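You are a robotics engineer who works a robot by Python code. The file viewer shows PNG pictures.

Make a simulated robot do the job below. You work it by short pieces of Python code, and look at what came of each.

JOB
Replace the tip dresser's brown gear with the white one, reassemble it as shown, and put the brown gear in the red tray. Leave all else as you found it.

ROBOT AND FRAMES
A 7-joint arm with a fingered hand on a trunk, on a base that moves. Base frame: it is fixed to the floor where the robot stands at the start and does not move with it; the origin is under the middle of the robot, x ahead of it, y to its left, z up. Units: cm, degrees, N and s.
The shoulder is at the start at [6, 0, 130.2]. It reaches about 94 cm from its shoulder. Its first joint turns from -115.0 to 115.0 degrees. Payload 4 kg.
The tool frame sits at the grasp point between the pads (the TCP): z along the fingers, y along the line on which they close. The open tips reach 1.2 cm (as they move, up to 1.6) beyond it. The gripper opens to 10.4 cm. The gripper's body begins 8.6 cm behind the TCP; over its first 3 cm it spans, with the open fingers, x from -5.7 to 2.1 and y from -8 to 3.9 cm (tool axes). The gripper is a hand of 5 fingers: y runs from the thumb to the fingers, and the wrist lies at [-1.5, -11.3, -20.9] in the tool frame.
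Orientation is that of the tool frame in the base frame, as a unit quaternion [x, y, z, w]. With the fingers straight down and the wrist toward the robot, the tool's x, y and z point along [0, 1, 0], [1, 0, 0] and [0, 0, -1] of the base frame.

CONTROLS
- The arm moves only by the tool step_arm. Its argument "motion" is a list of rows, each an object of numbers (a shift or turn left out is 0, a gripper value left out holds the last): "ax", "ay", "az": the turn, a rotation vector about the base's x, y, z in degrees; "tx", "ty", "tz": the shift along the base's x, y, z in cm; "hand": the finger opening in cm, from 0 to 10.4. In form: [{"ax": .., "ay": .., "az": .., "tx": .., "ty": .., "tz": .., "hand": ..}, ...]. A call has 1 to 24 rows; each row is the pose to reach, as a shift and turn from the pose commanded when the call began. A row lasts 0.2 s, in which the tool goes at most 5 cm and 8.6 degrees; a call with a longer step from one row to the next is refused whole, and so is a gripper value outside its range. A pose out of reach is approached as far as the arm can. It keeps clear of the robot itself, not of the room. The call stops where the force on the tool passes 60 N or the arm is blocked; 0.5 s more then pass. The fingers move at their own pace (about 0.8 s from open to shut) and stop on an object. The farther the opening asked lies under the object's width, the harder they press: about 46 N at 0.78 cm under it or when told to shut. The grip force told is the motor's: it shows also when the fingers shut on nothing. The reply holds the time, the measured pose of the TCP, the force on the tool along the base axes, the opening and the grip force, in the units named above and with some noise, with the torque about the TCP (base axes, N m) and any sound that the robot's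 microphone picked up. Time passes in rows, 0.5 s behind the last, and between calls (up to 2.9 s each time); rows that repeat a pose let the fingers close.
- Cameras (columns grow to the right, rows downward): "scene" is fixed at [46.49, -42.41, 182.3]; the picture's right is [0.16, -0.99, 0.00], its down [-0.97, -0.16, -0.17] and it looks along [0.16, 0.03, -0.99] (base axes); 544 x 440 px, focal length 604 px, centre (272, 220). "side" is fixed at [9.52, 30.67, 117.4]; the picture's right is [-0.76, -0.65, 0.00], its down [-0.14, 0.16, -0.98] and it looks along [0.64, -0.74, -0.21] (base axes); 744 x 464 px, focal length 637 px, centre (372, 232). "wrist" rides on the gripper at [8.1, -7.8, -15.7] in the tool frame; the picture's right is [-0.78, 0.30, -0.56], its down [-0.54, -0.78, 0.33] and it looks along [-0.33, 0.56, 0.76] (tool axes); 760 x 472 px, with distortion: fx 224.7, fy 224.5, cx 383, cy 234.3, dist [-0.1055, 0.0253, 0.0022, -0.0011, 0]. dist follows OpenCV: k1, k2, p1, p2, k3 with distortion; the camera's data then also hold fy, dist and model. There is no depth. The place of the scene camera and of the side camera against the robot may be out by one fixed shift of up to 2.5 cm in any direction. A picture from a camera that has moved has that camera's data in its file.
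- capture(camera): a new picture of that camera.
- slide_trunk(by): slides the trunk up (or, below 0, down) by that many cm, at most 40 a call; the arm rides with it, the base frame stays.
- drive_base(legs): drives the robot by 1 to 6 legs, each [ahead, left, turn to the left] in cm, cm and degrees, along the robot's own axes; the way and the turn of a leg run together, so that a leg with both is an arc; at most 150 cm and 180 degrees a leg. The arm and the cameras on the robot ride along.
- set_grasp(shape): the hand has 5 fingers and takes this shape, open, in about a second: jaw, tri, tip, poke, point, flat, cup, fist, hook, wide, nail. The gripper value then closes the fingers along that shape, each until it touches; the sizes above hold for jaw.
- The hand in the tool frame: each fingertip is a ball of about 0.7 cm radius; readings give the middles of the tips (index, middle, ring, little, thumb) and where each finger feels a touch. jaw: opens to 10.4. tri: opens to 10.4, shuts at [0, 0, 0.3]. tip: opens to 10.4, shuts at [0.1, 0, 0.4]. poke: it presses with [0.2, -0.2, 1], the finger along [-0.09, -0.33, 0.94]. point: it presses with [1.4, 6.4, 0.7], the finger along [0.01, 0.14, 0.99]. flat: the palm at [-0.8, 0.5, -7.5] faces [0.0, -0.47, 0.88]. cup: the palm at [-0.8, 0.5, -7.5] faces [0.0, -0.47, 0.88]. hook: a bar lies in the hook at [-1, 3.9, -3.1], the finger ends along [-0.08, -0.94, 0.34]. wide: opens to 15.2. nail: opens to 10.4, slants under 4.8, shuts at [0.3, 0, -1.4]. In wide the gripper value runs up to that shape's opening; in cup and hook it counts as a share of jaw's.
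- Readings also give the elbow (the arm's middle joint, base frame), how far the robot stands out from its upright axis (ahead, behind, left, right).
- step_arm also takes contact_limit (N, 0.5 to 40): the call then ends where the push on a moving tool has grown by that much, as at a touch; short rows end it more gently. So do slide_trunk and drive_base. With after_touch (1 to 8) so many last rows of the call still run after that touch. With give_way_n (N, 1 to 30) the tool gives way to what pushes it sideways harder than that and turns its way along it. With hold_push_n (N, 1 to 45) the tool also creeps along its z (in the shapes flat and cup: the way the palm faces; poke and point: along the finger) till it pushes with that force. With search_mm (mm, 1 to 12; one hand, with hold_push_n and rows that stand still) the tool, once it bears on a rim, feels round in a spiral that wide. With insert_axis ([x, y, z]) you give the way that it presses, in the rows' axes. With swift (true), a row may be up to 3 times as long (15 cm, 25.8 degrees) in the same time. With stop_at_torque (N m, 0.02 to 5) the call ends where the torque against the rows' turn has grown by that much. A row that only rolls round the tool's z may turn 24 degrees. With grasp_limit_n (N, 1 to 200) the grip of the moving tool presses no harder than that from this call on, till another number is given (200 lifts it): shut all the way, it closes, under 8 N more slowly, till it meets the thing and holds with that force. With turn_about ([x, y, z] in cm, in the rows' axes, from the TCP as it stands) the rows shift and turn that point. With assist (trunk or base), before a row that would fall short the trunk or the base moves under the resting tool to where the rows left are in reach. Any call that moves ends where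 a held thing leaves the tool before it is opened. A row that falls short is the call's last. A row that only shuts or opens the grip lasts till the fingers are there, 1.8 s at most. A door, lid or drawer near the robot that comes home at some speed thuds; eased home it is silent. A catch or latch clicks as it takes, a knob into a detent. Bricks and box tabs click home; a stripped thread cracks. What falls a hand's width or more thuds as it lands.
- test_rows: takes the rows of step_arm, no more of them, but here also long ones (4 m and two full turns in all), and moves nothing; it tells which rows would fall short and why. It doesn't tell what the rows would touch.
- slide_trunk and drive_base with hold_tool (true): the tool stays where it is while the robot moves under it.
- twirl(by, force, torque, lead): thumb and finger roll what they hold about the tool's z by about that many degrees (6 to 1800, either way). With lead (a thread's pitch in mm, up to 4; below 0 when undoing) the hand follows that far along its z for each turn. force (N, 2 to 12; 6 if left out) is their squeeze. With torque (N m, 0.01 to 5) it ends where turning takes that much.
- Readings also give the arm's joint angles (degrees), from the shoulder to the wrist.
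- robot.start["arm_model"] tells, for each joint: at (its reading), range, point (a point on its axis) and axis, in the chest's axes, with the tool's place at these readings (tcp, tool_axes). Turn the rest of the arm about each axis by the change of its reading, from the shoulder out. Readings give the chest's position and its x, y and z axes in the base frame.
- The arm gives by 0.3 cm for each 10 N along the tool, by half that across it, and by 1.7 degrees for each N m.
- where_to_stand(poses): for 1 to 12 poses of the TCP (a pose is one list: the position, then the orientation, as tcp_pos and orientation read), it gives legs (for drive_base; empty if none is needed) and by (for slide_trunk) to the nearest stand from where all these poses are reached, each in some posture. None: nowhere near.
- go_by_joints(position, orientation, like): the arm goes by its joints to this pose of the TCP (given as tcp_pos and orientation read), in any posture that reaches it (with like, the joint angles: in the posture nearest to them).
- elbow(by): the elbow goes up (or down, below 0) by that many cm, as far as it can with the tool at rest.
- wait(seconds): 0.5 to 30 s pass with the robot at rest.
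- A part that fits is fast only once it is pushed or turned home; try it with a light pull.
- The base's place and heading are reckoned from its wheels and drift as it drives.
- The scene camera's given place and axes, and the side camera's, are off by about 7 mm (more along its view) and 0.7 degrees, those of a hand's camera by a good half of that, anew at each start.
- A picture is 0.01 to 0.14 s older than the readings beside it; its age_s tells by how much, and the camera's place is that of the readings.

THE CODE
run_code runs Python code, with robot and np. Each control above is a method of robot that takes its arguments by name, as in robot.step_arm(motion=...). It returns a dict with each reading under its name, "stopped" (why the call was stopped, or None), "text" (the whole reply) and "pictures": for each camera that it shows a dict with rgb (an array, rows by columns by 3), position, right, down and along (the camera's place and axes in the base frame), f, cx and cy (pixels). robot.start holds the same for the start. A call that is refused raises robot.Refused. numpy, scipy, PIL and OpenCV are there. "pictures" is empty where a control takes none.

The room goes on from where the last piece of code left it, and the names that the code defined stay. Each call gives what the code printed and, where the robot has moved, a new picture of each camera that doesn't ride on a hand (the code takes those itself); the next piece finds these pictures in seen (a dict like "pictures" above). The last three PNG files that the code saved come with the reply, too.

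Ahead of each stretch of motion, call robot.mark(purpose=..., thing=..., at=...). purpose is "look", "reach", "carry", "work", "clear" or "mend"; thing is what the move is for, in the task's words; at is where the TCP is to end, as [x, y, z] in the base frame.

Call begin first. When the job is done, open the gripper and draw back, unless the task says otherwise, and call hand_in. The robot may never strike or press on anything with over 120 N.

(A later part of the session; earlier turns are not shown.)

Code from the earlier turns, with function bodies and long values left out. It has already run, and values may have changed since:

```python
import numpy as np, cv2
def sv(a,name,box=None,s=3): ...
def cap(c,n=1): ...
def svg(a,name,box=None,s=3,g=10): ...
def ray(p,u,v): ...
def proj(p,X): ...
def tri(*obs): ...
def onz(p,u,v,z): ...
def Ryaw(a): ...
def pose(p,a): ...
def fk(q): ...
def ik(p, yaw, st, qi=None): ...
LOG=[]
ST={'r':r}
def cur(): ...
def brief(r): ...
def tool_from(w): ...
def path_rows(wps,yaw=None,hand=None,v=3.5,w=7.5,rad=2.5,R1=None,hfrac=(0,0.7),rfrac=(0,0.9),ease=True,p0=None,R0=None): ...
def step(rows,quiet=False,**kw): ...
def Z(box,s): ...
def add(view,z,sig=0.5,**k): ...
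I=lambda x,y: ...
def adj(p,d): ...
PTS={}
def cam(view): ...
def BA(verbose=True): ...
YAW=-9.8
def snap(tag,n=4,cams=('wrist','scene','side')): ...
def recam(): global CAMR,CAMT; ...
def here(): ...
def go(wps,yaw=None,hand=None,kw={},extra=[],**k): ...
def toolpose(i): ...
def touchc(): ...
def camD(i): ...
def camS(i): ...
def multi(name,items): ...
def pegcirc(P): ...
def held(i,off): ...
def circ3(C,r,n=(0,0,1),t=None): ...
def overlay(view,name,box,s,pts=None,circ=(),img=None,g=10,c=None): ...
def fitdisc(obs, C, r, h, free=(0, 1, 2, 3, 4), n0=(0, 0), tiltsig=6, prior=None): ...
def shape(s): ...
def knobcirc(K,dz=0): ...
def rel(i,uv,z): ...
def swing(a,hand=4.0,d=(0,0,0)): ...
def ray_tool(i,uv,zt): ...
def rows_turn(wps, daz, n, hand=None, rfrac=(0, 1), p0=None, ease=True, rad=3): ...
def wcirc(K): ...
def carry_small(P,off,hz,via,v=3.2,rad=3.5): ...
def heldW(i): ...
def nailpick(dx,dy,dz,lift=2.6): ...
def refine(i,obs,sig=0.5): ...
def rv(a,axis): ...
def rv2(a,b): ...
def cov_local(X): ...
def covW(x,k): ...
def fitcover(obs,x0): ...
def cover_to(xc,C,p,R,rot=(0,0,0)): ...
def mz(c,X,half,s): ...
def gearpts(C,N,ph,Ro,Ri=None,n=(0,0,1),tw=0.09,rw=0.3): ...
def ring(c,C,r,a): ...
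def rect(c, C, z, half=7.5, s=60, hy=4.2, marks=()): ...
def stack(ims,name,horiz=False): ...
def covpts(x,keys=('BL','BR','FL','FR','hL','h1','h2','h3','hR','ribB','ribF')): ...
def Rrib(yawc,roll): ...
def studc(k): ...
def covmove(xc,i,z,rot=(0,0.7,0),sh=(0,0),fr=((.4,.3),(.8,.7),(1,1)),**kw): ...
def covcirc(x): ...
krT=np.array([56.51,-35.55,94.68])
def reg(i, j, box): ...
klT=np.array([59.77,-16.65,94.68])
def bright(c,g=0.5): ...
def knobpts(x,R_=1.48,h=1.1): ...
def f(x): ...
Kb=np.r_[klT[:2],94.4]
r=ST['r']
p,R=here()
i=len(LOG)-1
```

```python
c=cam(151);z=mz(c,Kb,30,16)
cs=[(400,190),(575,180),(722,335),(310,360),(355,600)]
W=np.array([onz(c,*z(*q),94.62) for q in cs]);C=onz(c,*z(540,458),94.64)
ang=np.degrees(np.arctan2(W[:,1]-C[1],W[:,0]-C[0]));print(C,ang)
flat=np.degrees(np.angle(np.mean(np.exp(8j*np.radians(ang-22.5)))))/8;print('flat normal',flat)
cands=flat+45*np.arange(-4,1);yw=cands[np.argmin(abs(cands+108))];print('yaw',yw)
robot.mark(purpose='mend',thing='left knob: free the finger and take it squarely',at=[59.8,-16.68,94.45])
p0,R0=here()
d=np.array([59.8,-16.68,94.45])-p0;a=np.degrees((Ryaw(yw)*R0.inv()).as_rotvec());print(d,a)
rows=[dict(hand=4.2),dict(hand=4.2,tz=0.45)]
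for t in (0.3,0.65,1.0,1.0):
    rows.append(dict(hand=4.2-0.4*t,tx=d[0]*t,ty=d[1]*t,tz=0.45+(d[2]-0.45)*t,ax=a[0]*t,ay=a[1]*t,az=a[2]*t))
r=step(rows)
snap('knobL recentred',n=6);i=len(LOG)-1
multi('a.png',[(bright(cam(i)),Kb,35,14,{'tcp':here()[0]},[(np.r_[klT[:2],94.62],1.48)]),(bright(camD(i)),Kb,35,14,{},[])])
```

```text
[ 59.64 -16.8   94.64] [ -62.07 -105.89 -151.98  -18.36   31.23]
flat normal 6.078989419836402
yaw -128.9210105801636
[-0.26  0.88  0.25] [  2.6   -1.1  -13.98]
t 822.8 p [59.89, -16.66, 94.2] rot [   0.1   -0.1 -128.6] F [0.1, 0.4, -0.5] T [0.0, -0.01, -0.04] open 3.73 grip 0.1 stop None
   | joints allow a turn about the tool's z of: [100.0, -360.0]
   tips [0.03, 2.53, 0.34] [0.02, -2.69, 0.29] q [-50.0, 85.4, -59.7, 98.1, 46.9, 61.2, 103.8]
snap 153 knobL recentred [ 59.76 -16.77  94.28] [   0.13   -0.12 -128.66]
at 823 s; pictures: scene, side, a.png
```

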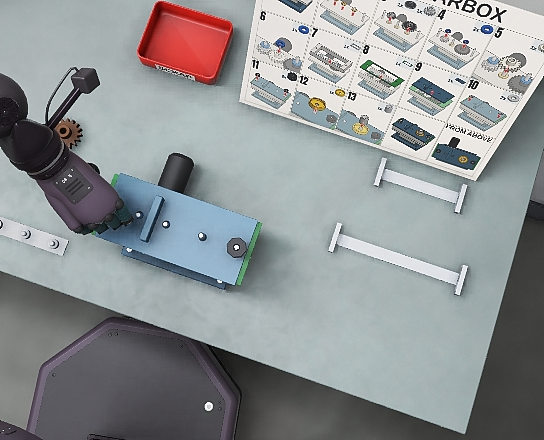

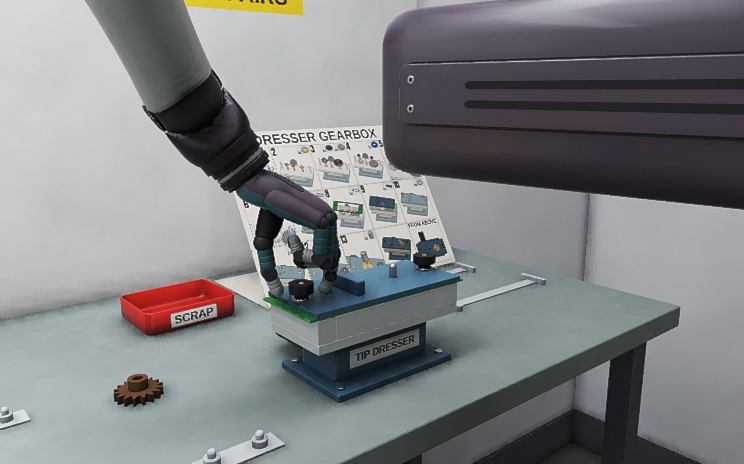

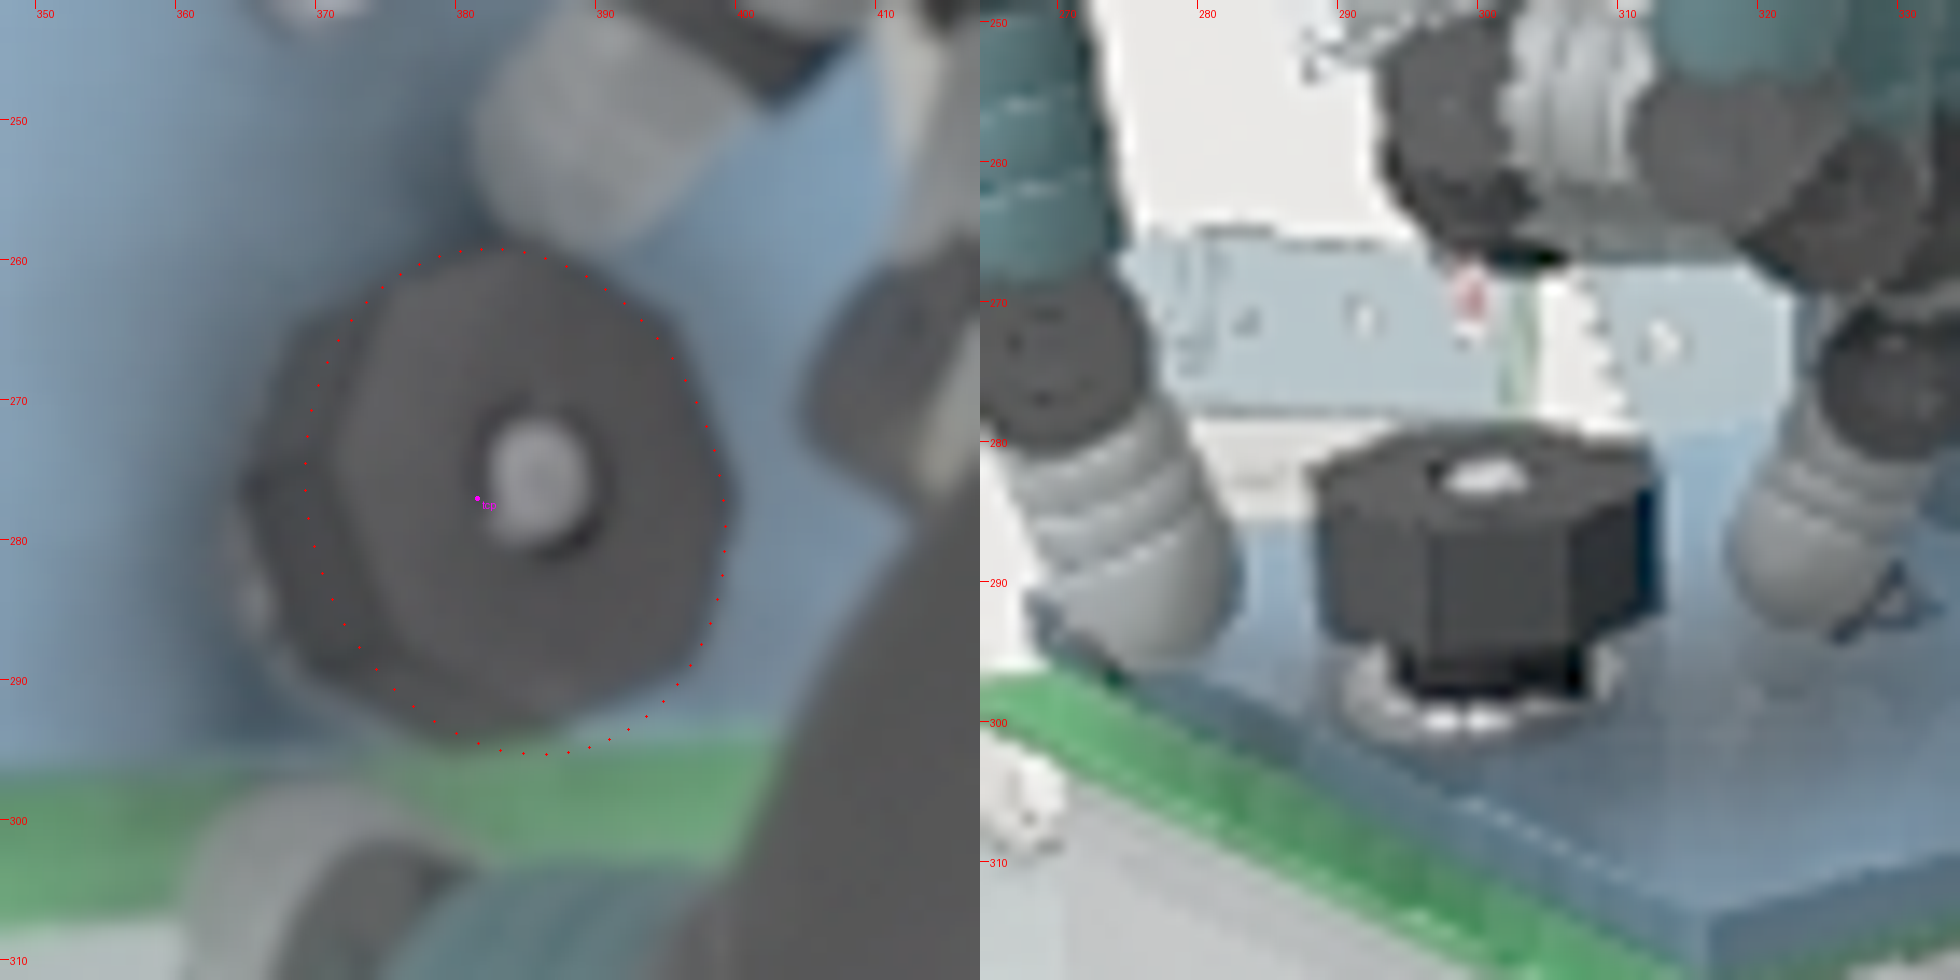

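```python
robot.mark(purpose='work',thing='left knob: tighten',at=[59.8,-16.7,94.35])
r=step([dict(tz=0.12,hand=3.0),dict(tz=0.12,hand=0),dict(tz=0.12,hand=0),dict(tz=0.12,hand=0)],grasp_limit_n=20)
r=step([dict(az=-2.5*k) for k in range(1,17)],stop_at_torque=0.18)
snap('knobL tightened',n=6);i=len(LOG)-1
multi('a.png',[(bright(cam(i)),Kb,35,14,{},[]),(bright(camD(i)),Kb,35,14,{},[])])
```

```text
t 824.5 p [59.8, -16.68, 94.5] rot [   0.1   -0.1 -128.5] F [0.4, -1.1, 0.3] T [-0.02, -0.02, 0.02] open 2.35 grip 20.3 stop None
   | mean force: [0.35, -0.89, 0.01]
   | touch: [[-0.02, 1.34, 0.28], -, -, -, [0.0, -1.4, 0.23]]
   | joints allow a turn about the tool's z of: [100.0, -360.0]
   tips [-0.01, 1.83, 0.29] [-0.04, -1.86, 0.19] q [-50.0, 85.3, -59.8, 98.1, 46.8, 61.2, 103.7]
t 826.9 p [59.76, -16.73, 94.53] rot [  -0.3   -0.3 -147.7] F [0.2, -2.2, -0.6] T [-0.01, -0.03, 0.25] open 2.18 grip 20.0 stop stopped in row 10: the torque grew by the amount asked; the commanded pose is now the measured one
   | touch: [[-0.06, 1.46, 0.38], -, -, -, [-0.06, -1.45, 0.18]]
   | joints allow a turn about the tool's z of: [90.0, -360.0]
   | stopped in row 10: the torque grew by the amount asked; the commanded pose is now the measured one
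   tips [0.01, 1.81, 0.46] [-0.05, -1.85, 0.2] q [-44.4, 86.4, -60.7, 92.3, 48.9, 73.1, 117.2]
snap 154 knobL tightened [ 59.8  -16.99  94.42] [  -0.17   -0.52 -147.64]
at 827 s; pictures: scene, side, a.png
```

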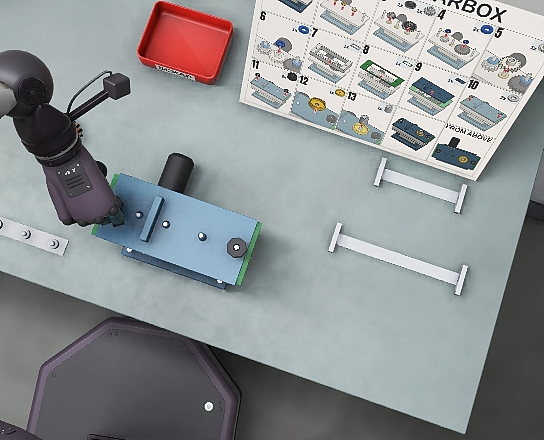

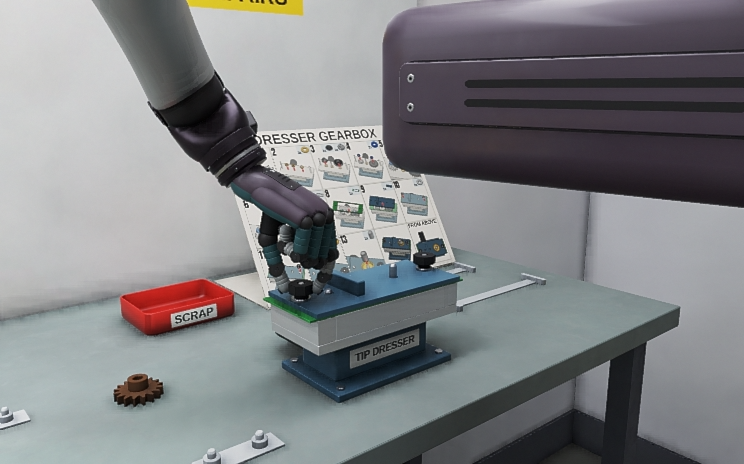

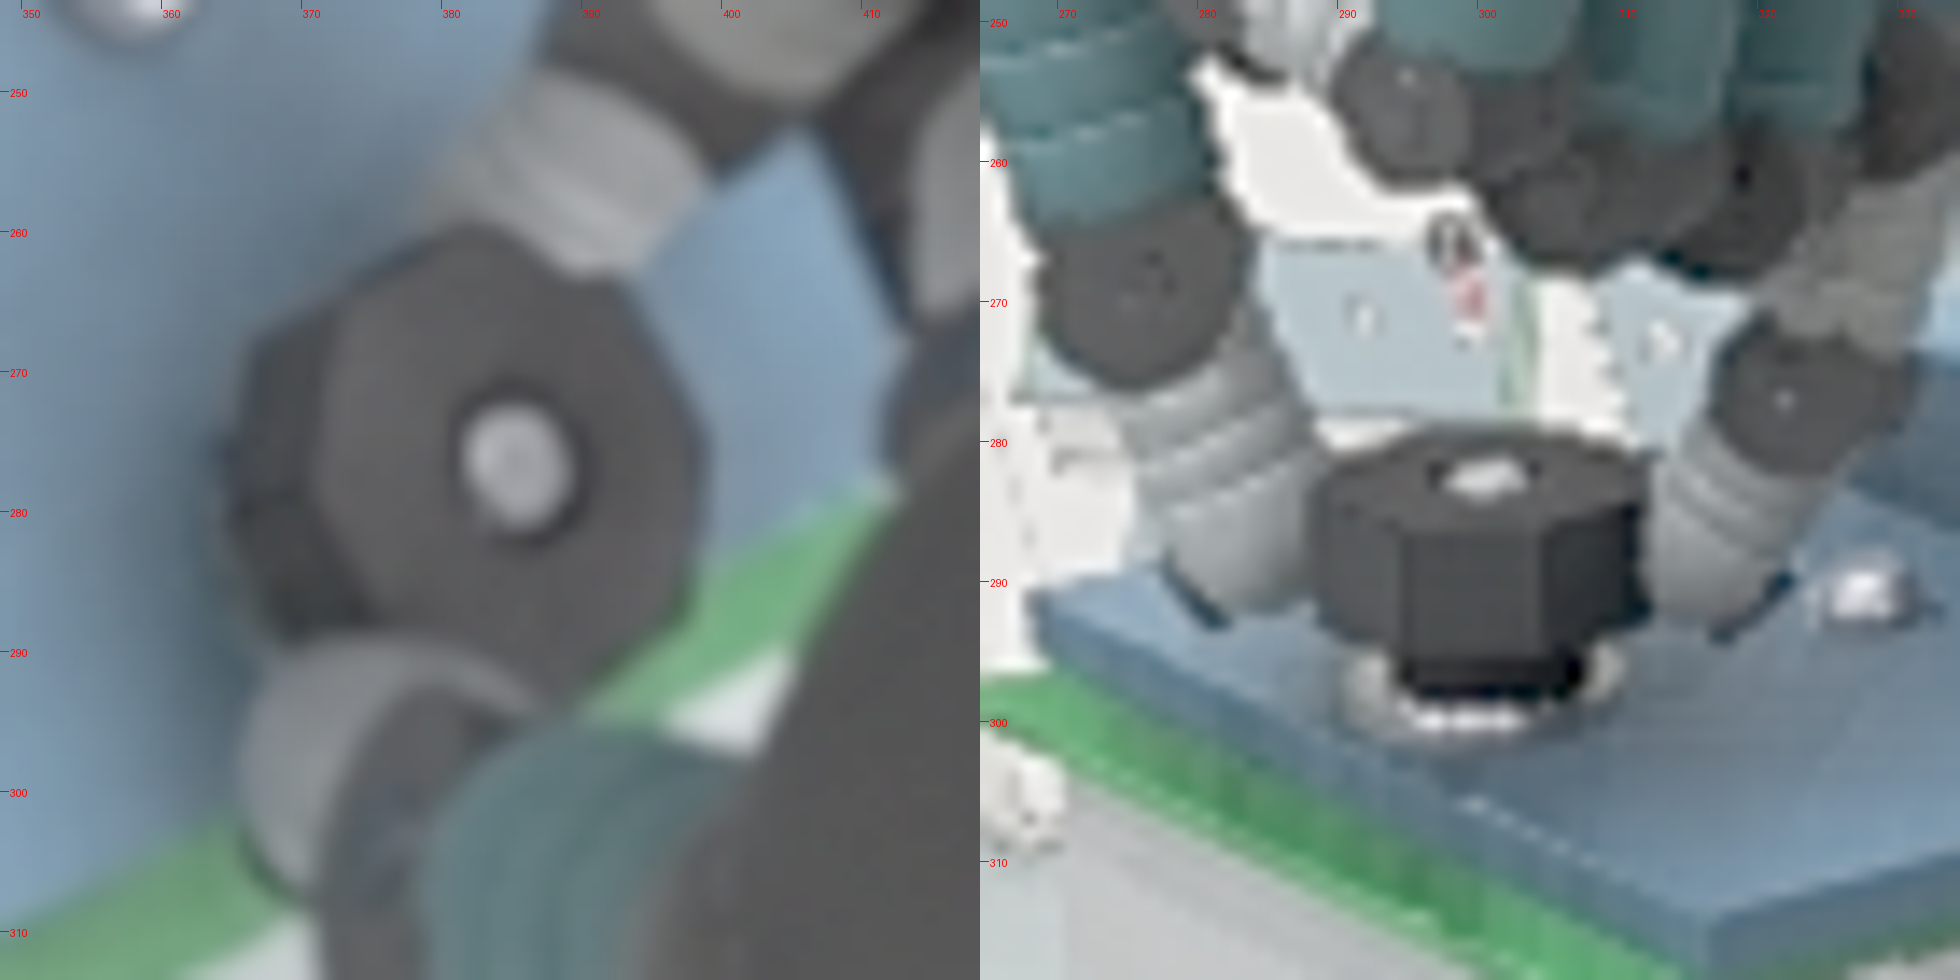

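```python
robot.mark(purpose='clear',thing='left knob',at=[59.8,-16.7,97.5])
r=step([dict(hand=3.0),dict(hand=3.7),dict(hand=3.8),dict(hand=3.8,tz=1.0),dict(hand=3.8,tz=2.8)],grasp_limit_n=8)
p0,R0=here()
a=np.degrees((Ryaw(YAW)*R0.inv()).as_rotvec());print(a)
def mkrows(n=23,lag=2.2):
    rows=[]
    pts=np.array([p0,[59.3,-13,99],[57.6,6,97],[57.15,14.7,91],[57.15,14.7,86.8]])
    dense=path_rows(pts[1:],None,None,v=0.2,ease=False,p0=p0,R0=R0,rad=4)
    P=np.array([[0,0,0]]+[[x['tx'],x['ty'],x['tz']] for x in dense]);L=np.linspace(0,1,len(P))
    for k in range(1,n+1):
        t=k/n
        s=np.interp(t,[0,.15,.35,.55,.8,.9,1],[0,.03,.12,.36,.83,.95,1])
        q=[np.interp(s,L,P[:,j]) for j in range(3)];f=min(1,k/17)
        rows.append(dict(tx=q[0],ty=q[1],tz=q[2],ax=a[0]*f,ay=a[1]*f,az=a[2]*f,hand=3.8+(6.0-3.8)*min(1,t*1.5)))
    return [{k:round(float(v),3) for k,v in x.items()} for x in rows]
rows=mkrows()
print(np.array([[x['tx'],x['ty'],x['tz'],x['az']] for x in rows]).round(1))
print(robot.test_rows(motion=rows)['text'])
```

```text
t 829.2 p [59.77, -16.85, 97.29] rot [  -0.2   -0.4 -148. ] F [0.1, 0.4, 0.0] T [0.03, 0.01, 0.01] open 3.98 grip 0.0 stop None
   | joints allow a turn about the tool's z of: [90.0, -360.0]
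   tips [0.02, 2.57, 0.41] [0.06, -2.75, 0.28] q [-45.0, 83.3, -62.6, 94.2, 46.7, 74.7, 116.3]
[  0.29   0.45 138.18]
[[ -0.    0.3   0.1   8.1]
 [ -0.1   0.6   0.3  16.3]
 [ -0.1   0.9   0.4  24.4]
 [ -0.2   1.4   0.6  32.5]
 [ -0.3   2.1   0.9  40.6]
 [ -0.3   2.8   1.1  48.8]
 [ -0.4   3.5   1.2  56.9]
 [ -0.5   4.2   1.3  65. ]
 [ -0.7   6.1   1.4  73.2]
 [ -0.8   8.1   1.2  81.3]
 [ -1.   10.    1.   89.4]
 [ -1.2  11.9   0.8  97.5]
 [ -1.4  14.3   0.6 105.7]
 [ -1.7  17.3   0.3 113.8]
 [ -1.9  20.3  -0.1 121.9]
 [ -2.2  23.3  -1.  130.1]
 [ -2.3  26.   -2.4 138.2]
 [ -2.5  28.5  -4.2 138.2]
 [ -2.6  30.4  -5.7 138.2]
 [ -2.6  31.4  -7.3 138.2]
 [ -2.6  31.7  -8.9 138.2]
 [ -2.6  31.7  -9.7 138.2]
 [ -2.6  31.7 -10.5 138.2]]
every row is in reach
fingertips at the last pose, as now bent (base frame): [[59.8, 14.4, 86.3], [56.8, 14.1, 91.4], [56.1, 12.5, 92.3], [55.8, 11.4, 92.9], [54.6, 15.3, 86.4]]
at 829 s; pictures: scene, side
```

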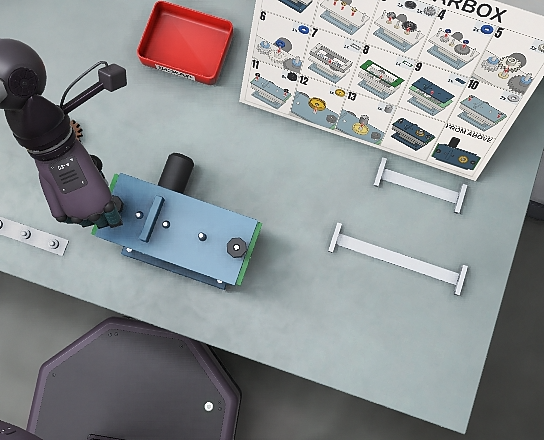

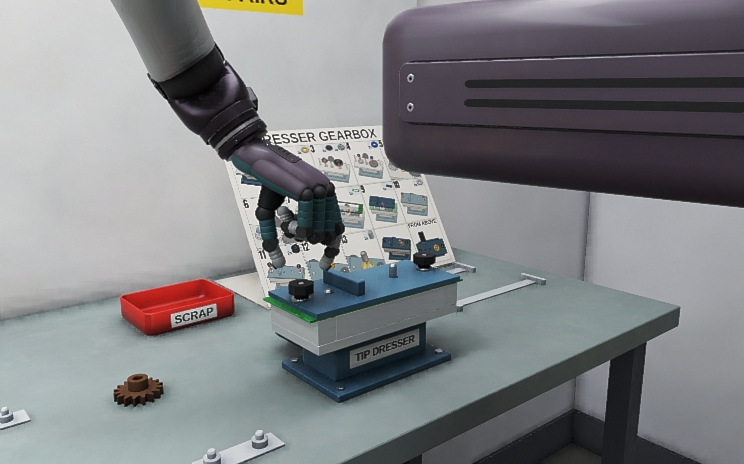

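```python
for k in (18,19,20,21,22,23):
    e=LOG[k]['r'];print(k,LOG[k]['tag'],e['tcp_pos'],e['opening'],e['gripper_force'],e['fingertips'],e.get('touch'))
robot.mark(purpose='reach',thing='yellow dish',at=[57.16,14.7,83.85])
shape('tri')
for k,x in enumerate(rows): x['hand']=round(10.4+(5.8-10.4)*min(1,(k+1)/16),2)
r=step(rows)
snap('above dish',n=6);i=len(LOG)-1
D=np.array([57.09,14.63,84.04])
multi('a.png',[(cam(i),D,55,9,{'D':D},[(D,2.45),(D-[0,0,1.2],2.45)])])
```

```text
18 overdish [57.18, -29.95, 96.49] 6.53 0.0 [[0.9, 4.01, 0.42], [-0.9, 4.08, 0.38], [-2.51, -0.69, -5.54], [-3.54, -0.79, -6.18], [0.05, -4.04, 0.29]] None
19 dishgrip [57.38, -29.95, 93.85] 3.75 0.7 [[0.82, 2.63, 0.4], [-0.82, 2.79, 0.44], [-2.52, -0.66, -6.4], [-3.63, -0.81, -6.92], [0.18, -2.6, 0.28]] [[1.0, 2.39, 0.7], [-0.82, 2.42, 0.49], None, None, [0.23, -2.59, 0.54]]
20 dishlift [57.5, -30.14, 96.72] 3.74 0.8 [[0.77, 2.55, 0.4], [-0.82, 2.79, 0.44], [-2.51, -0.68, -5.75], [-3.61, -0.75, -6.45], [0.0, -2.69, 0.3]] [[0.67, 2.18, 0.4], [-0.76, 2.35, 0.4], None, None, [-0.01, -2.35, 0.33]]
21 hover5 [57.17, 14.8, 85.52] 3.74 1.4 [[0.77, 2.55, 0.4], [-0.82, 2.79, 0.44], [-2.51, -0.68, -5.75], [-3.61, -0.75, -6.45], [0.0, -2.69, 0.3]] [[0.74, 2.18, 0.37], [-0.75, 2.36, 0.37], None, None, [0.03, -2.38, 0.26]]
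22 seat5 [57.22, 14.72, 83.88] 3.76 0.3 [[0.77, 2.55, 0.4], [-0.82, 2.79, 0.44], [-2.51, -0.68, -5.75], [-3.61, -0.75, -6.45], [0.0, -2.69, 0.3]] [[0.69, 2.15, 0.47], [-0.81, 2.39, 0.4], None, None, [-0.04, -2.48, 0.3]]
23 dishparked [57.22, 14.81, 86.35] 6.4 0.0 [[0.87, 3.89, 0.42], [-0.87, 3.85, 0.43], [-2.53, -0.73, -5.49], [-3.56, -0.79, -6.16], [0.08, -3.92, 0.25]] None
t 835.4 p [57.15, 14.9, 86.72] rot [ -0.2   0.2 -10. ] F [-0.5, 0.0, 0.0] T [-0.01, 0.01, 0.0] open 5.83 grip 0.0 stop None
   | joints allow a turn about the tool's z of: [160.0, -360.0]
   tips [0.97, 3.7, 0.37] [0.02, -3.71, 0.31] q [-80.3, 77.9, -33.2, 106.1, 34.4, -7.4, 49.3]
snap 155 above dish [57.1  14.82 86.81] [-0.36  0.36 -9.84]
at 835 s; pictures: scene, side, a.png
```

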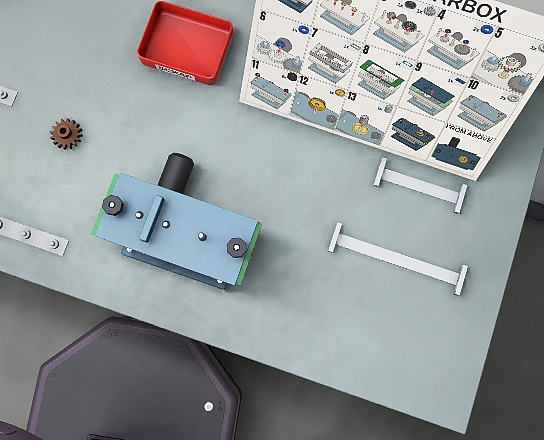

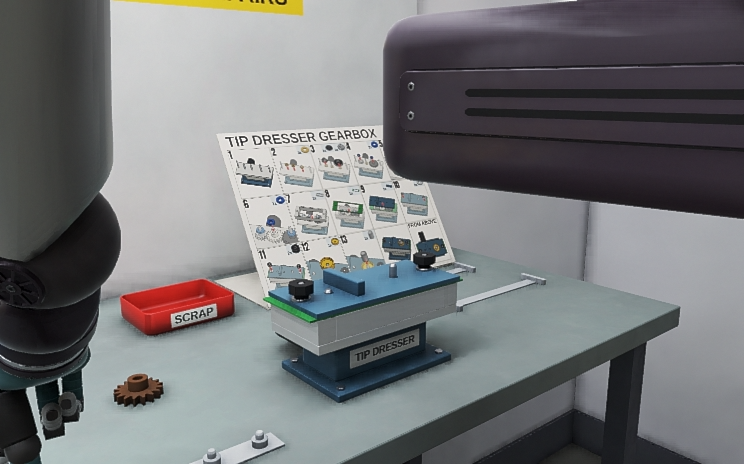

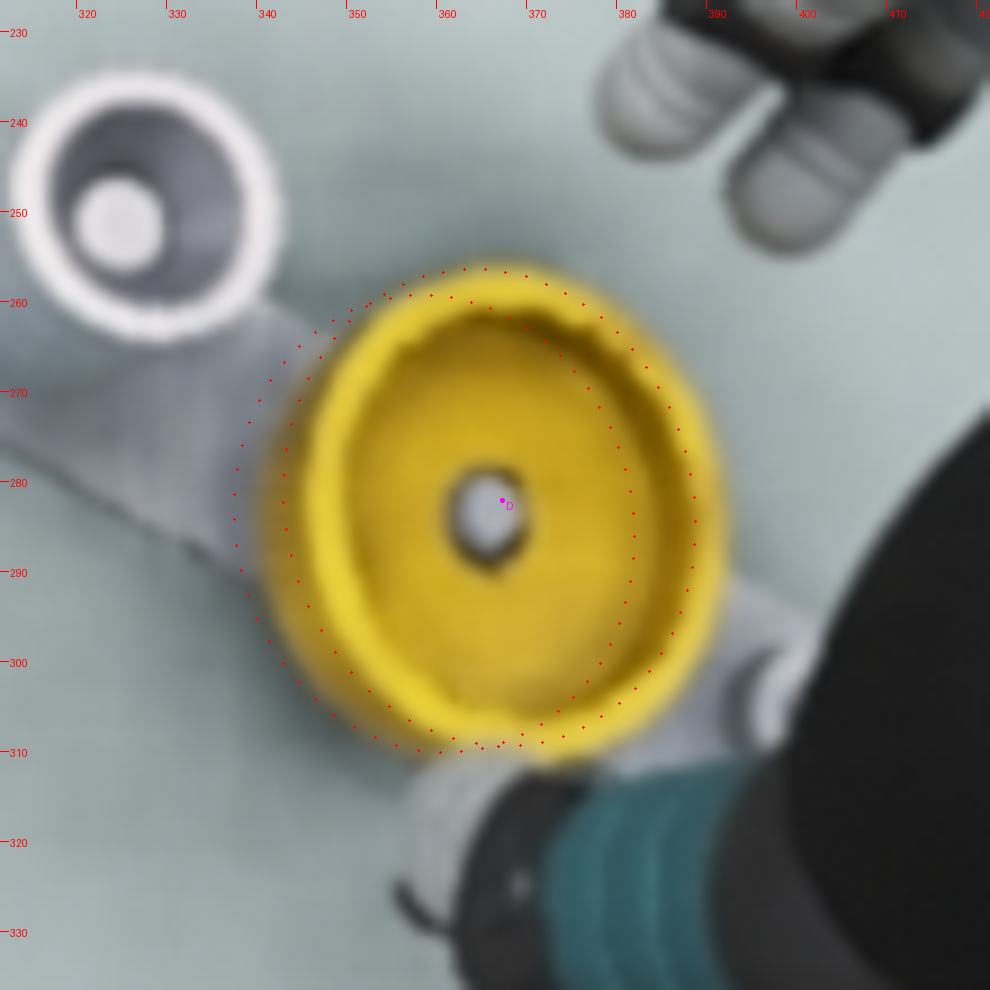

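```python
i=155;c=cam(i);z=mz(c,D,55,9)
top=[z(*q) for q in [(500,260),(620,300),(700,400),(730,530),(712,660),(640,745),(560,768),(305,500),(325,380),(380,303),(345,650)]]
bot=[z(*q) for q in [(258,520),(275,410),(290,650),(360,735)]]
x,n=fitdisc([(c,0,top),(c,1,bot)],D,2.45,1.2,free=(0,1,2))
p,R=toolpose(i);print('tool',R.inv().apply(x[:3]-p), 'pin',onz(c,*z(487,512),83.64))
x2,n=fitdisc([(c,0,top),(c,1,bot)],D,2.45,1.2,free=(0,1,5,6))
for k in (22,23):
    print(k,toolpose(k)[0])
multi('a.png',[(cam(k),D,55,8,{'D':D,'pin':np.r_[D[:2],83.64]},[(D,2.45),(D-[0,0,1.2],2.45)]) for k in (22,23)])
```

```text
fit [56.76 14.89 85.23  0.    0.    2.45  1.2 ] rms px 0.4508576959236313
tool [ 0.02 -0.34  1.58] pin [57.04 14.57 83.64]
fit [57.12 14.26 84.04  0.    0.    2.64  1.07] rms px 0.33328248361381135
22 [57.09 14.71 83.83]
23 [57.23 14.71 86.32]
at 835 s; pictures: a.png
```

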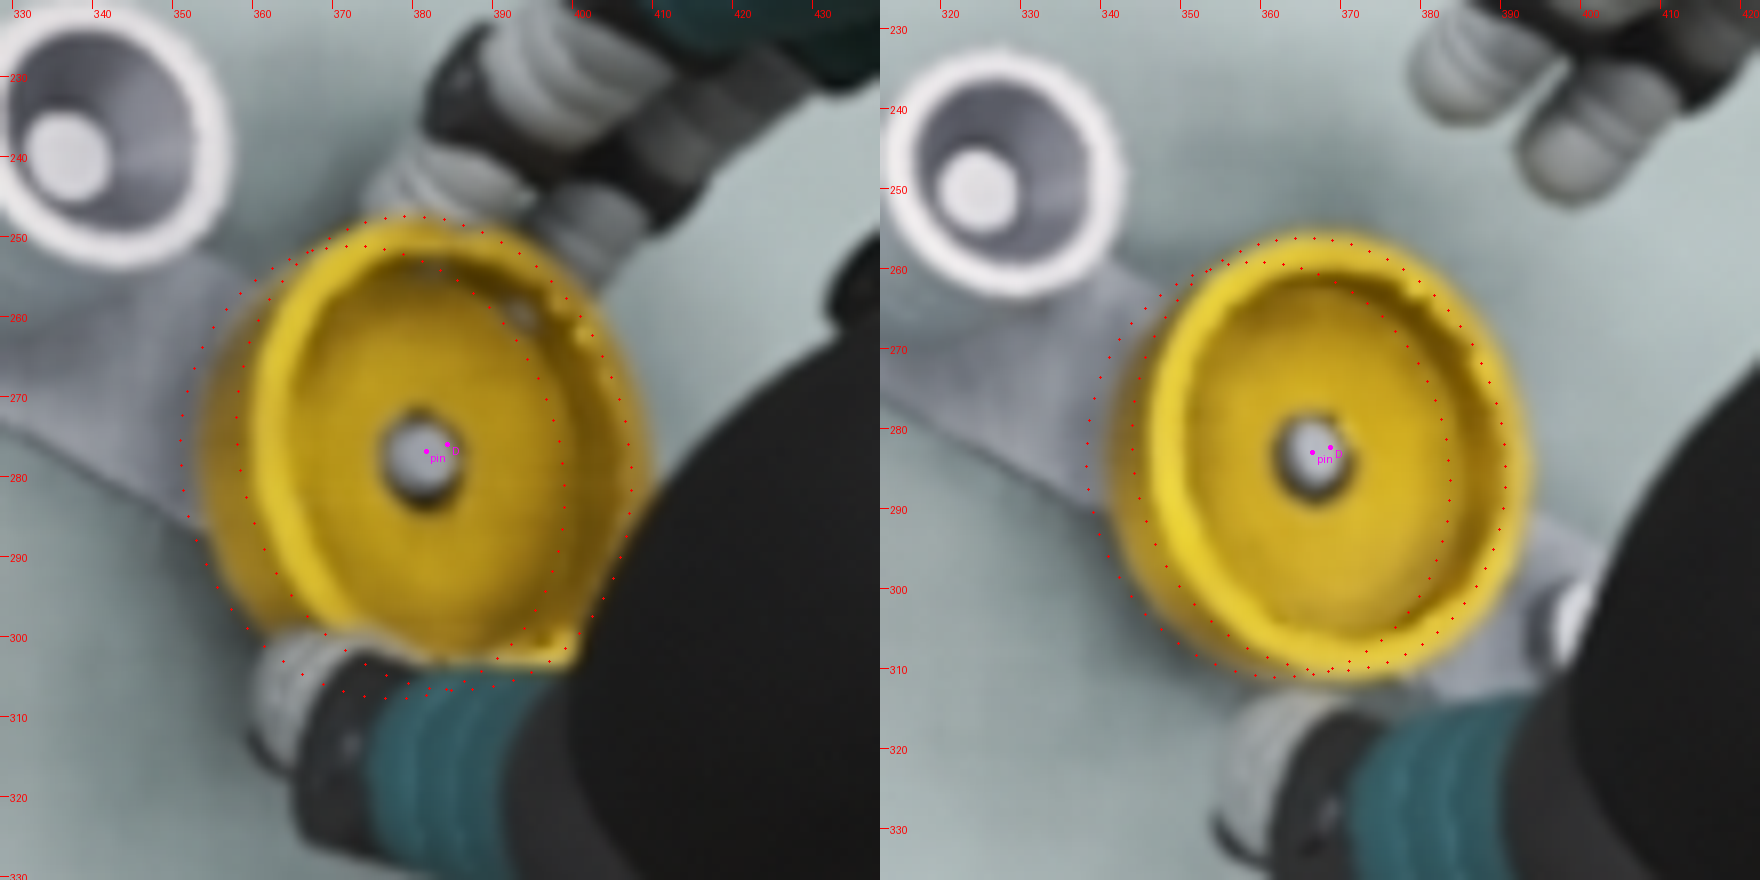

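```python
r=go([(57.13,14.58,83.85)],yaw=YAW,hand=5.6,v=1.2,extra=[{}])
r=step([dict(hand=4.8),dict(hand=4.1),dict(hand=4.1),dict(hand=4.1)],grasp_limit_n=8)
snap('dish gripped',n=6);i=len(LOG)-1
multi('a.png',[(cam(k),held(k,[0,0,0]),55,8,{},[]) for k in (22,i)])
```

```text
t 836.8 p [57.2, 14.68, 83.74] rot [ 0.2 -0.1 -9.8] F [-0.1, 0.7, -0.8] T [0.02, -0.03, 0.0] open 5.65 grip 0.1 stop None
   | joints allow a turn about the tool's z of: [160.0, -360.0]
   tips [0.93, 3.49, 0.45] [-0.05, -3.49, 0.27] q [-78.9, 82.4, -31.4, 103.3, 35.4, -10.0, 50.2]
t 838.6 p [57.16, 14.7, 83.77] rot [ 0.2 -0.1 -9.8] F [-2.0, 0.8, 0.0] T [-0.01, 0.02, 0.02] open 4.28 grip 8.0 stop None
   | mean force: [-0.91, 0.18, 0.01]
   | touch: [[0.74, 2.36, 0.39], [-0.83, 2.5, 0.31], -, -, [-0.03, -2.41, 0.29]]
   | joints allow a turn about the tool's z of: [160.0, -360.0]
   tips [0.91, 2.85, 0.39] [0.14, -3.02, 0.37] q [-79.0, 82.4, -31.3, 103.3, 35.4, -10.0, 50.2]
snap 156 dish gripped [57.18 14.6  83.7 ] [ 0.21 -0.07 -9.86]
at 839 s; pictures: scene, side, a.png
```

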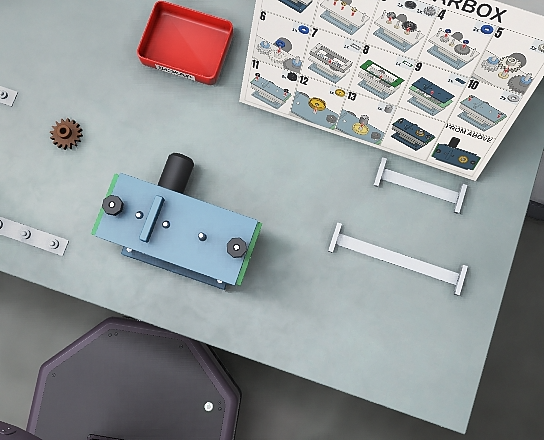

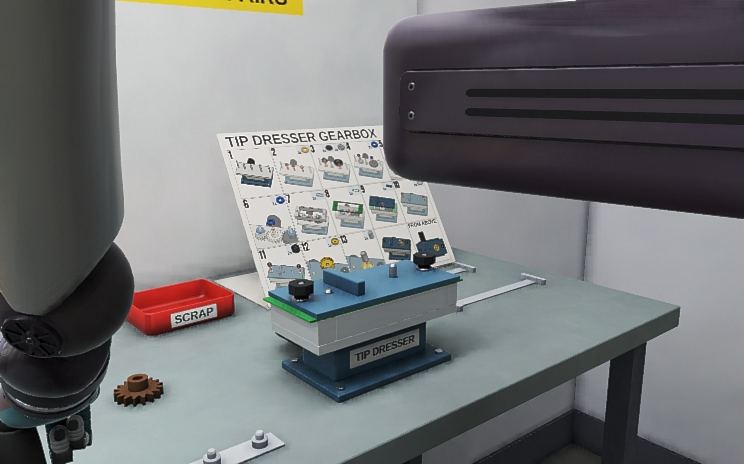

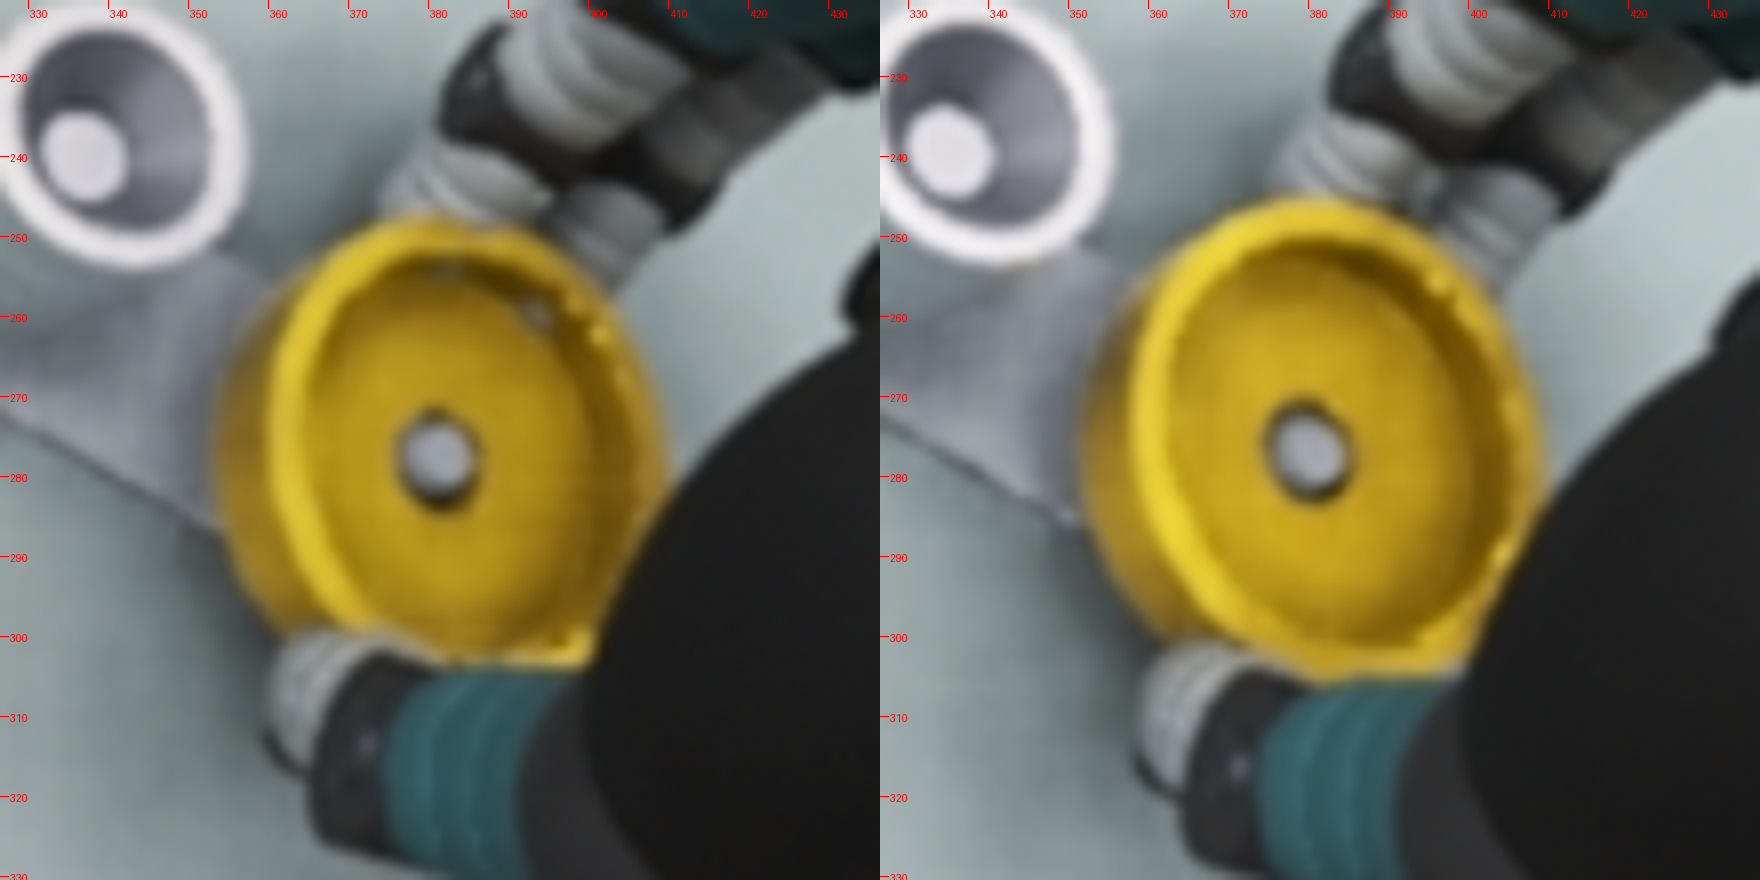

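```python
robot.mark(purpose='carry',thing='yellow dish onto the cutter shaft',at=[57.45,-30.05,93.7])
p0,_=here()
r=go([(p0[0],p0[1],91),(57.2,2,99.0),(57.45,-30.05,99.0),(57.45,-30.05,95.85)],yaw=YAW,v=4.2,rad=3.0,extra=[{}])
snap('dish over shaft',n=10);i=len(LOG)-1
S=np.array([57.37,-30.12,94.35]);Dh=held(i,[-0.05,0,0.3])
multi('a.png',[(cam(i),Dh,45,11,{'S':S},[(S,.5)]),(camD(i),Dh,30,16,{},[(S,.5)])])
```

```text
t 842.8 p [57.5, -30.11, 95.9] rot [ 0.2 -0.1 -9.8] F [0.6, 0.2, 0.5] T [0.0, 0.0, 0.0] open 4.29 grip 8.7 stop None
   | touch: [[0.69, 2.32, 0.36], [-0.98, 2.47, 0.33], -, -, [-0.12, -2.34, 0.32]]
   | joints allow a turn about the tool's z of: [240.0, -320.0]
   tips [0.91, 2.85, 0.39] [0.07, -2.99, 0.34] q [0.1, 63.5, -38.7, 124.9, -40.9, -54.7, 42.0]
snap 157 dish over shaft [ 57.58 -30.09  95.95] [ 0.13 -0.02 -9.74]
Traceback (most recent call last):
  File "code186", line 6, in <module>
    multi('a.png',[(cam(i),Dh,45,11,{'S':S},[(S,.5)]),(camD(i),Dh,30,16,{},[(S,.5)])])
                                                       ~~~~^^^
  File "code26", line 3, in camD
    c=cam('D');c['rgb']=LOG[i]['side']['rgb'];return c
  File "code9", line 28, in cam
    if view=='D': return adj(D,CAL['D'])
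                         ~~~^^^^^^^^^^^^
  File "code9", line 21, in adj
    M=np.array([p['right'],p['down'],p['along']]).T
                ~^^^^^^^^^
IndexError: only integers, slices (`:`), ellipsis (`...`), numpy.newaxis (`None`) and integer or boolean arrays are valid indices
at 843 s; pictures: scene, side
```

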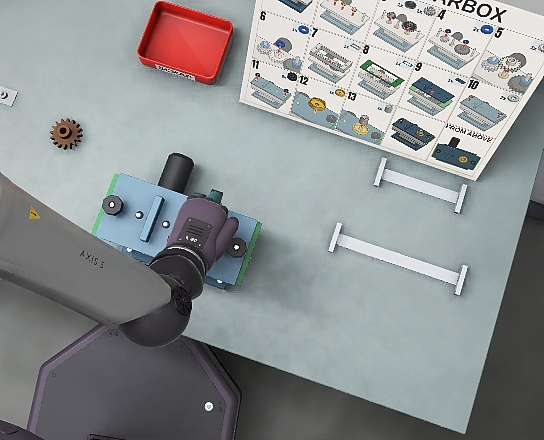

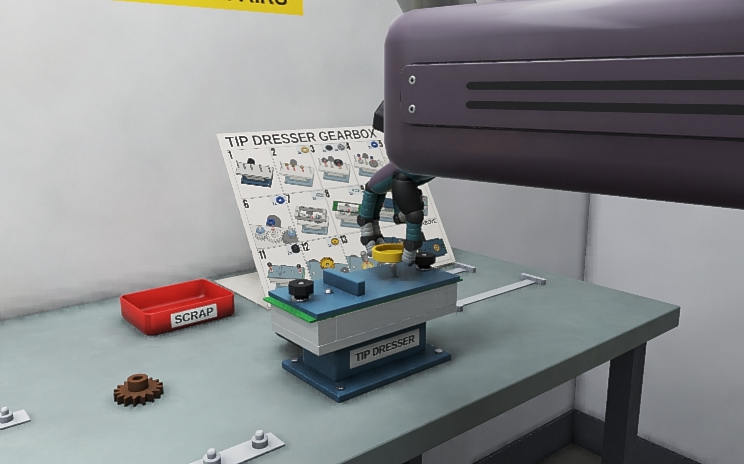

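```python
Sh=np.array([57.37,-30.12,94.35])
D=dict(LOG[0]['side']);S=dict(LOG[0]['scene'])
print(D['position'],LOG[157]['side']['position'],LOG[100]['side']['position'])
print(proj(camD(157),krT),proj(camD(157),klT),'earlier: 423.6 254.1 / 300.6 282.3')
i=157
multi('a.png',[(cam(i),Dh,45,11,{'S':Sh},[(Sh,.5)]),(camD(i),Dh,30,16,{},[(Sh,.5)])])
```

```text
[  9.52  30.67 117.4 ] [  9.52  30.67 117.4 ] [  9.52  30.67 117.4 ]
[423.71 254.13] [300.66 282.31] earlier: 423.6 254.1 / 300.6 282.3
at 843 s; pictures: a.png
```

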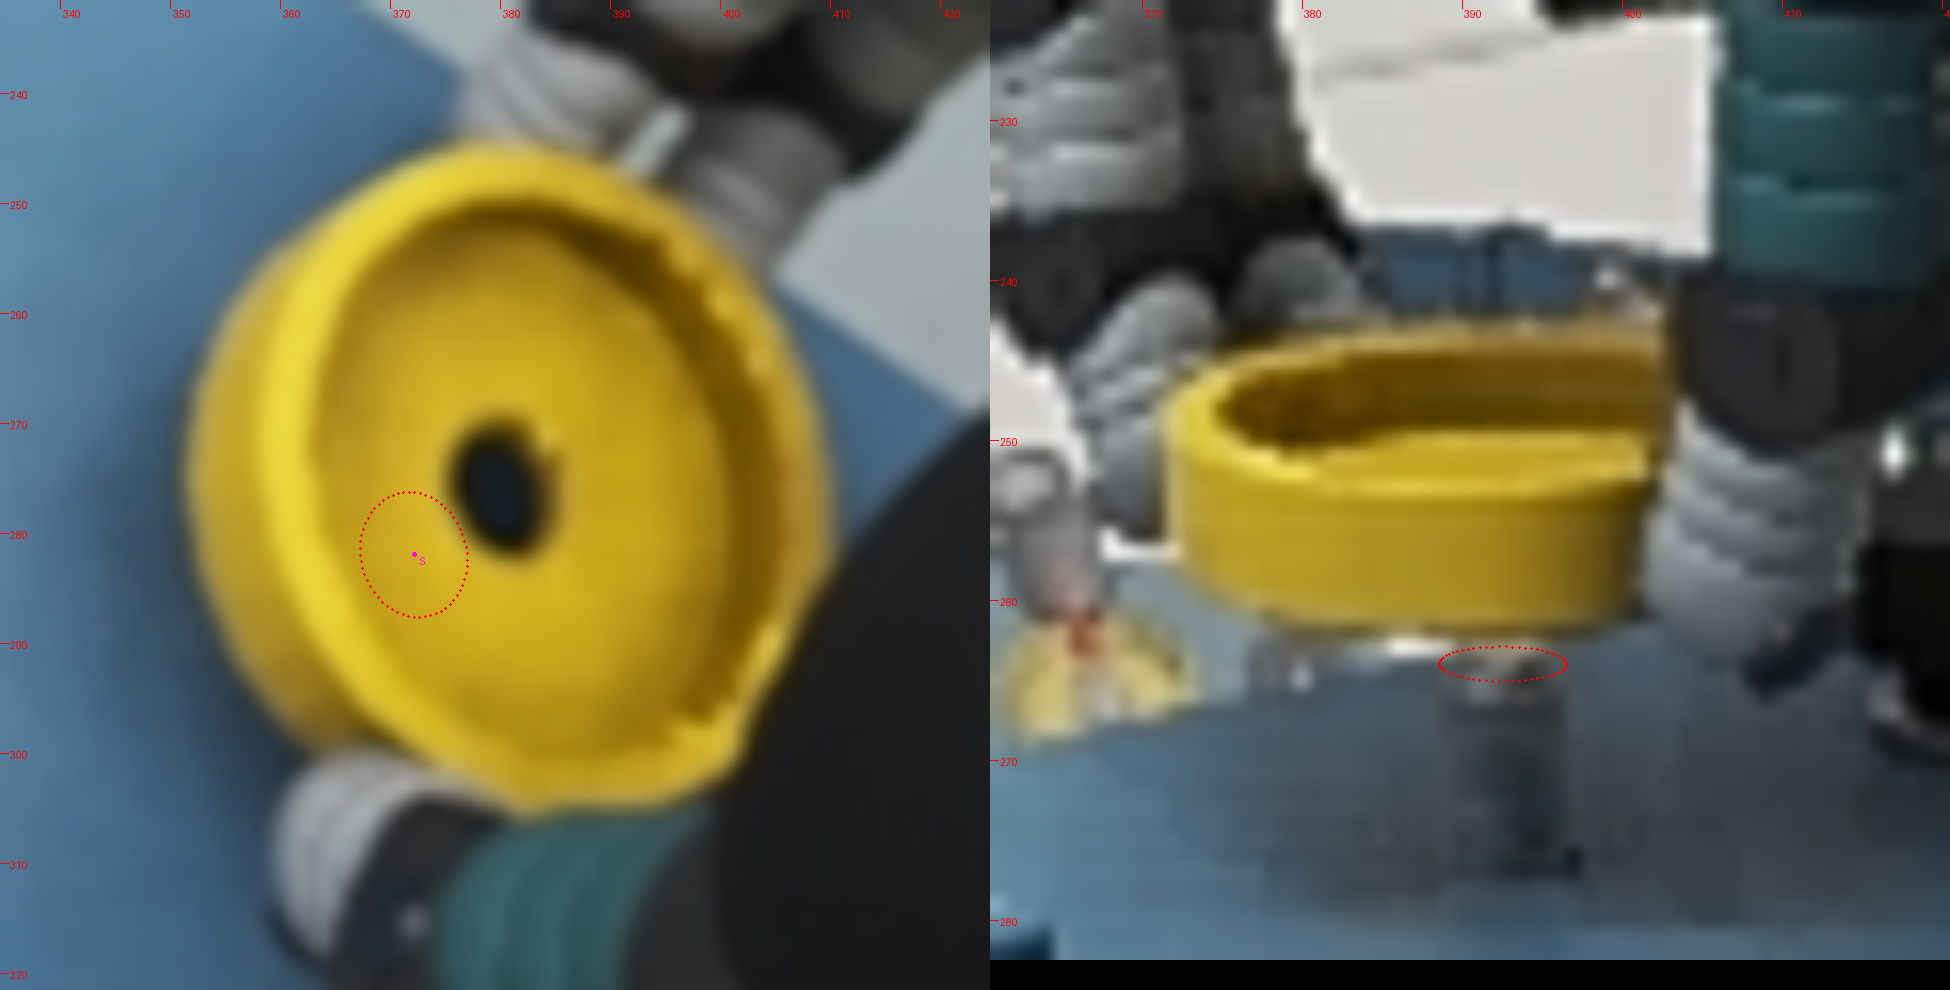

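```python
i=157;cw,cd=cam(i),camD(i);zw=mz(cw,Dh,45,11);zs=mz(cd,Dh,30,16)
top=[zw(*q) for q in [(510,138),(640,178),(770,285),(822,420),(836,530),(735,770),(660,800),(256,430),(280,290),(350,205),(300,640),(380,745)]]
bot=[zw(*q) for q in [(186,470),(200,360),(205,610),(265,715)]]
st=[zs(a-990,b) for a,b in [(1167,415),(1260,352),(1400,330),(1520,322),(1400,492),(1560,495),(1280,478)]]
sb=[zs(a-990,b) for a,b in [(1290,620),(1450,635),(1600,630),(1200,585)]]
x,n=fitdisc([(cw,0,top),(cw,1,bot),(cd,0,st),(cd,1,sb)],held(i,[0,0,-0.3]),2.5,1.2,free=(0,1,2,3,4,5,6))
b=x[:3]-x[6]*n;print('bottom',b,'need',Sh-b);p,R=toolpose(i);print('tool',R.inv().apply(b-p))
print('hole',onz(cw,*zw(500,487),b[2]+0.25))
multi('a.png',[(camD(17),Sh,30,16,{},[(Sh,.5),(np.r_[Sh[:2],93.88],x[5]),(np.r_[Sh[:2],92.7],x[5])]),(cd,Dh,30,16,{'b':b},[(Sh,.5),circ3(x[:3],x[5],n),circ3(b,x[5],n)])])
multi('b.png',[(cam(19),Sh,45,11,{'S':Sh},[(Sh,.5),(np.r_[Sh[:2],93.88],x[5])]),(cam(18),Sh,45,11,{'S':Sh},[(Sh,.5),(np.r_[Sh[:2],93.88],x[5])])])
```

```text
fit [ 57.68 -30.11  96.39  -1.12   0.57   2.57   1.11] rms px 0.40049712794138914
bottom [ 57.7  -30.12  95.29] need [-0.33  0.   -0.94]
tool [-0.02  0.12  0.66]
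hole [ 57.71 -30.1   95.54]
Traceback (most recent call last):
  File "code188", line 9, in <module>
    multi('a.png',[(camD(17),Sh,30,16,{},[(Sh,.5),(np.r_[Sh[:2],93.88],x[5]),(np.r_[Sh[:2],92.7],x[5])]),(cd,Dh,30,16,{'b':b},[(Sh,.5),circ3(x[:3],x[5],n),circ3(b,x[5],n)])])
                    ~~~~^^^^
  File "code26", line 3, in camD
    c=cam('D');c['rgb']=LOG[i]['side']['rgb'];return c
                        ~~~~~~^^^^^^^^
KeyError: 'side'
at 843 s; pictures: none, as the robot has not moved
```

```python
multi('a.png',[(camD(0),Sh,30,16,{},[(Sh,.5),(np.r_[Sh[:2],93.88],x[5]),(np.r_[Sh[:2],92.7],x[5])]),(cd,Dh,30,16,{'b':b},[(Sh,.5),circ3(x[:3],x[5],n),circ3(b,x[5],n)])])
multi('b.png',[(cam(19),Sh,45,11,{'S':Sh},[(Sh,.5),(np.r_[Sh[:2],93.88],x[5])]),(cam(18),Sh,45,11,{'S':Sh},[(Sh,.5),(np.r_[Sh[:2],93.88],x[5])])])
print(toolpose(19)[0],LOG[19]['r']['tcp_pos'],toolpose(18)[0],LOG[18]['r']['tcp_pos'])
```

```text
[ 57.54 -30.01  93.82] [57.38, -29.95, 93.85] [ 57.24 -30.03  96.39] [57.18, -29.95, 96.49]
at 843 s; pictures: a.png, b.png
```

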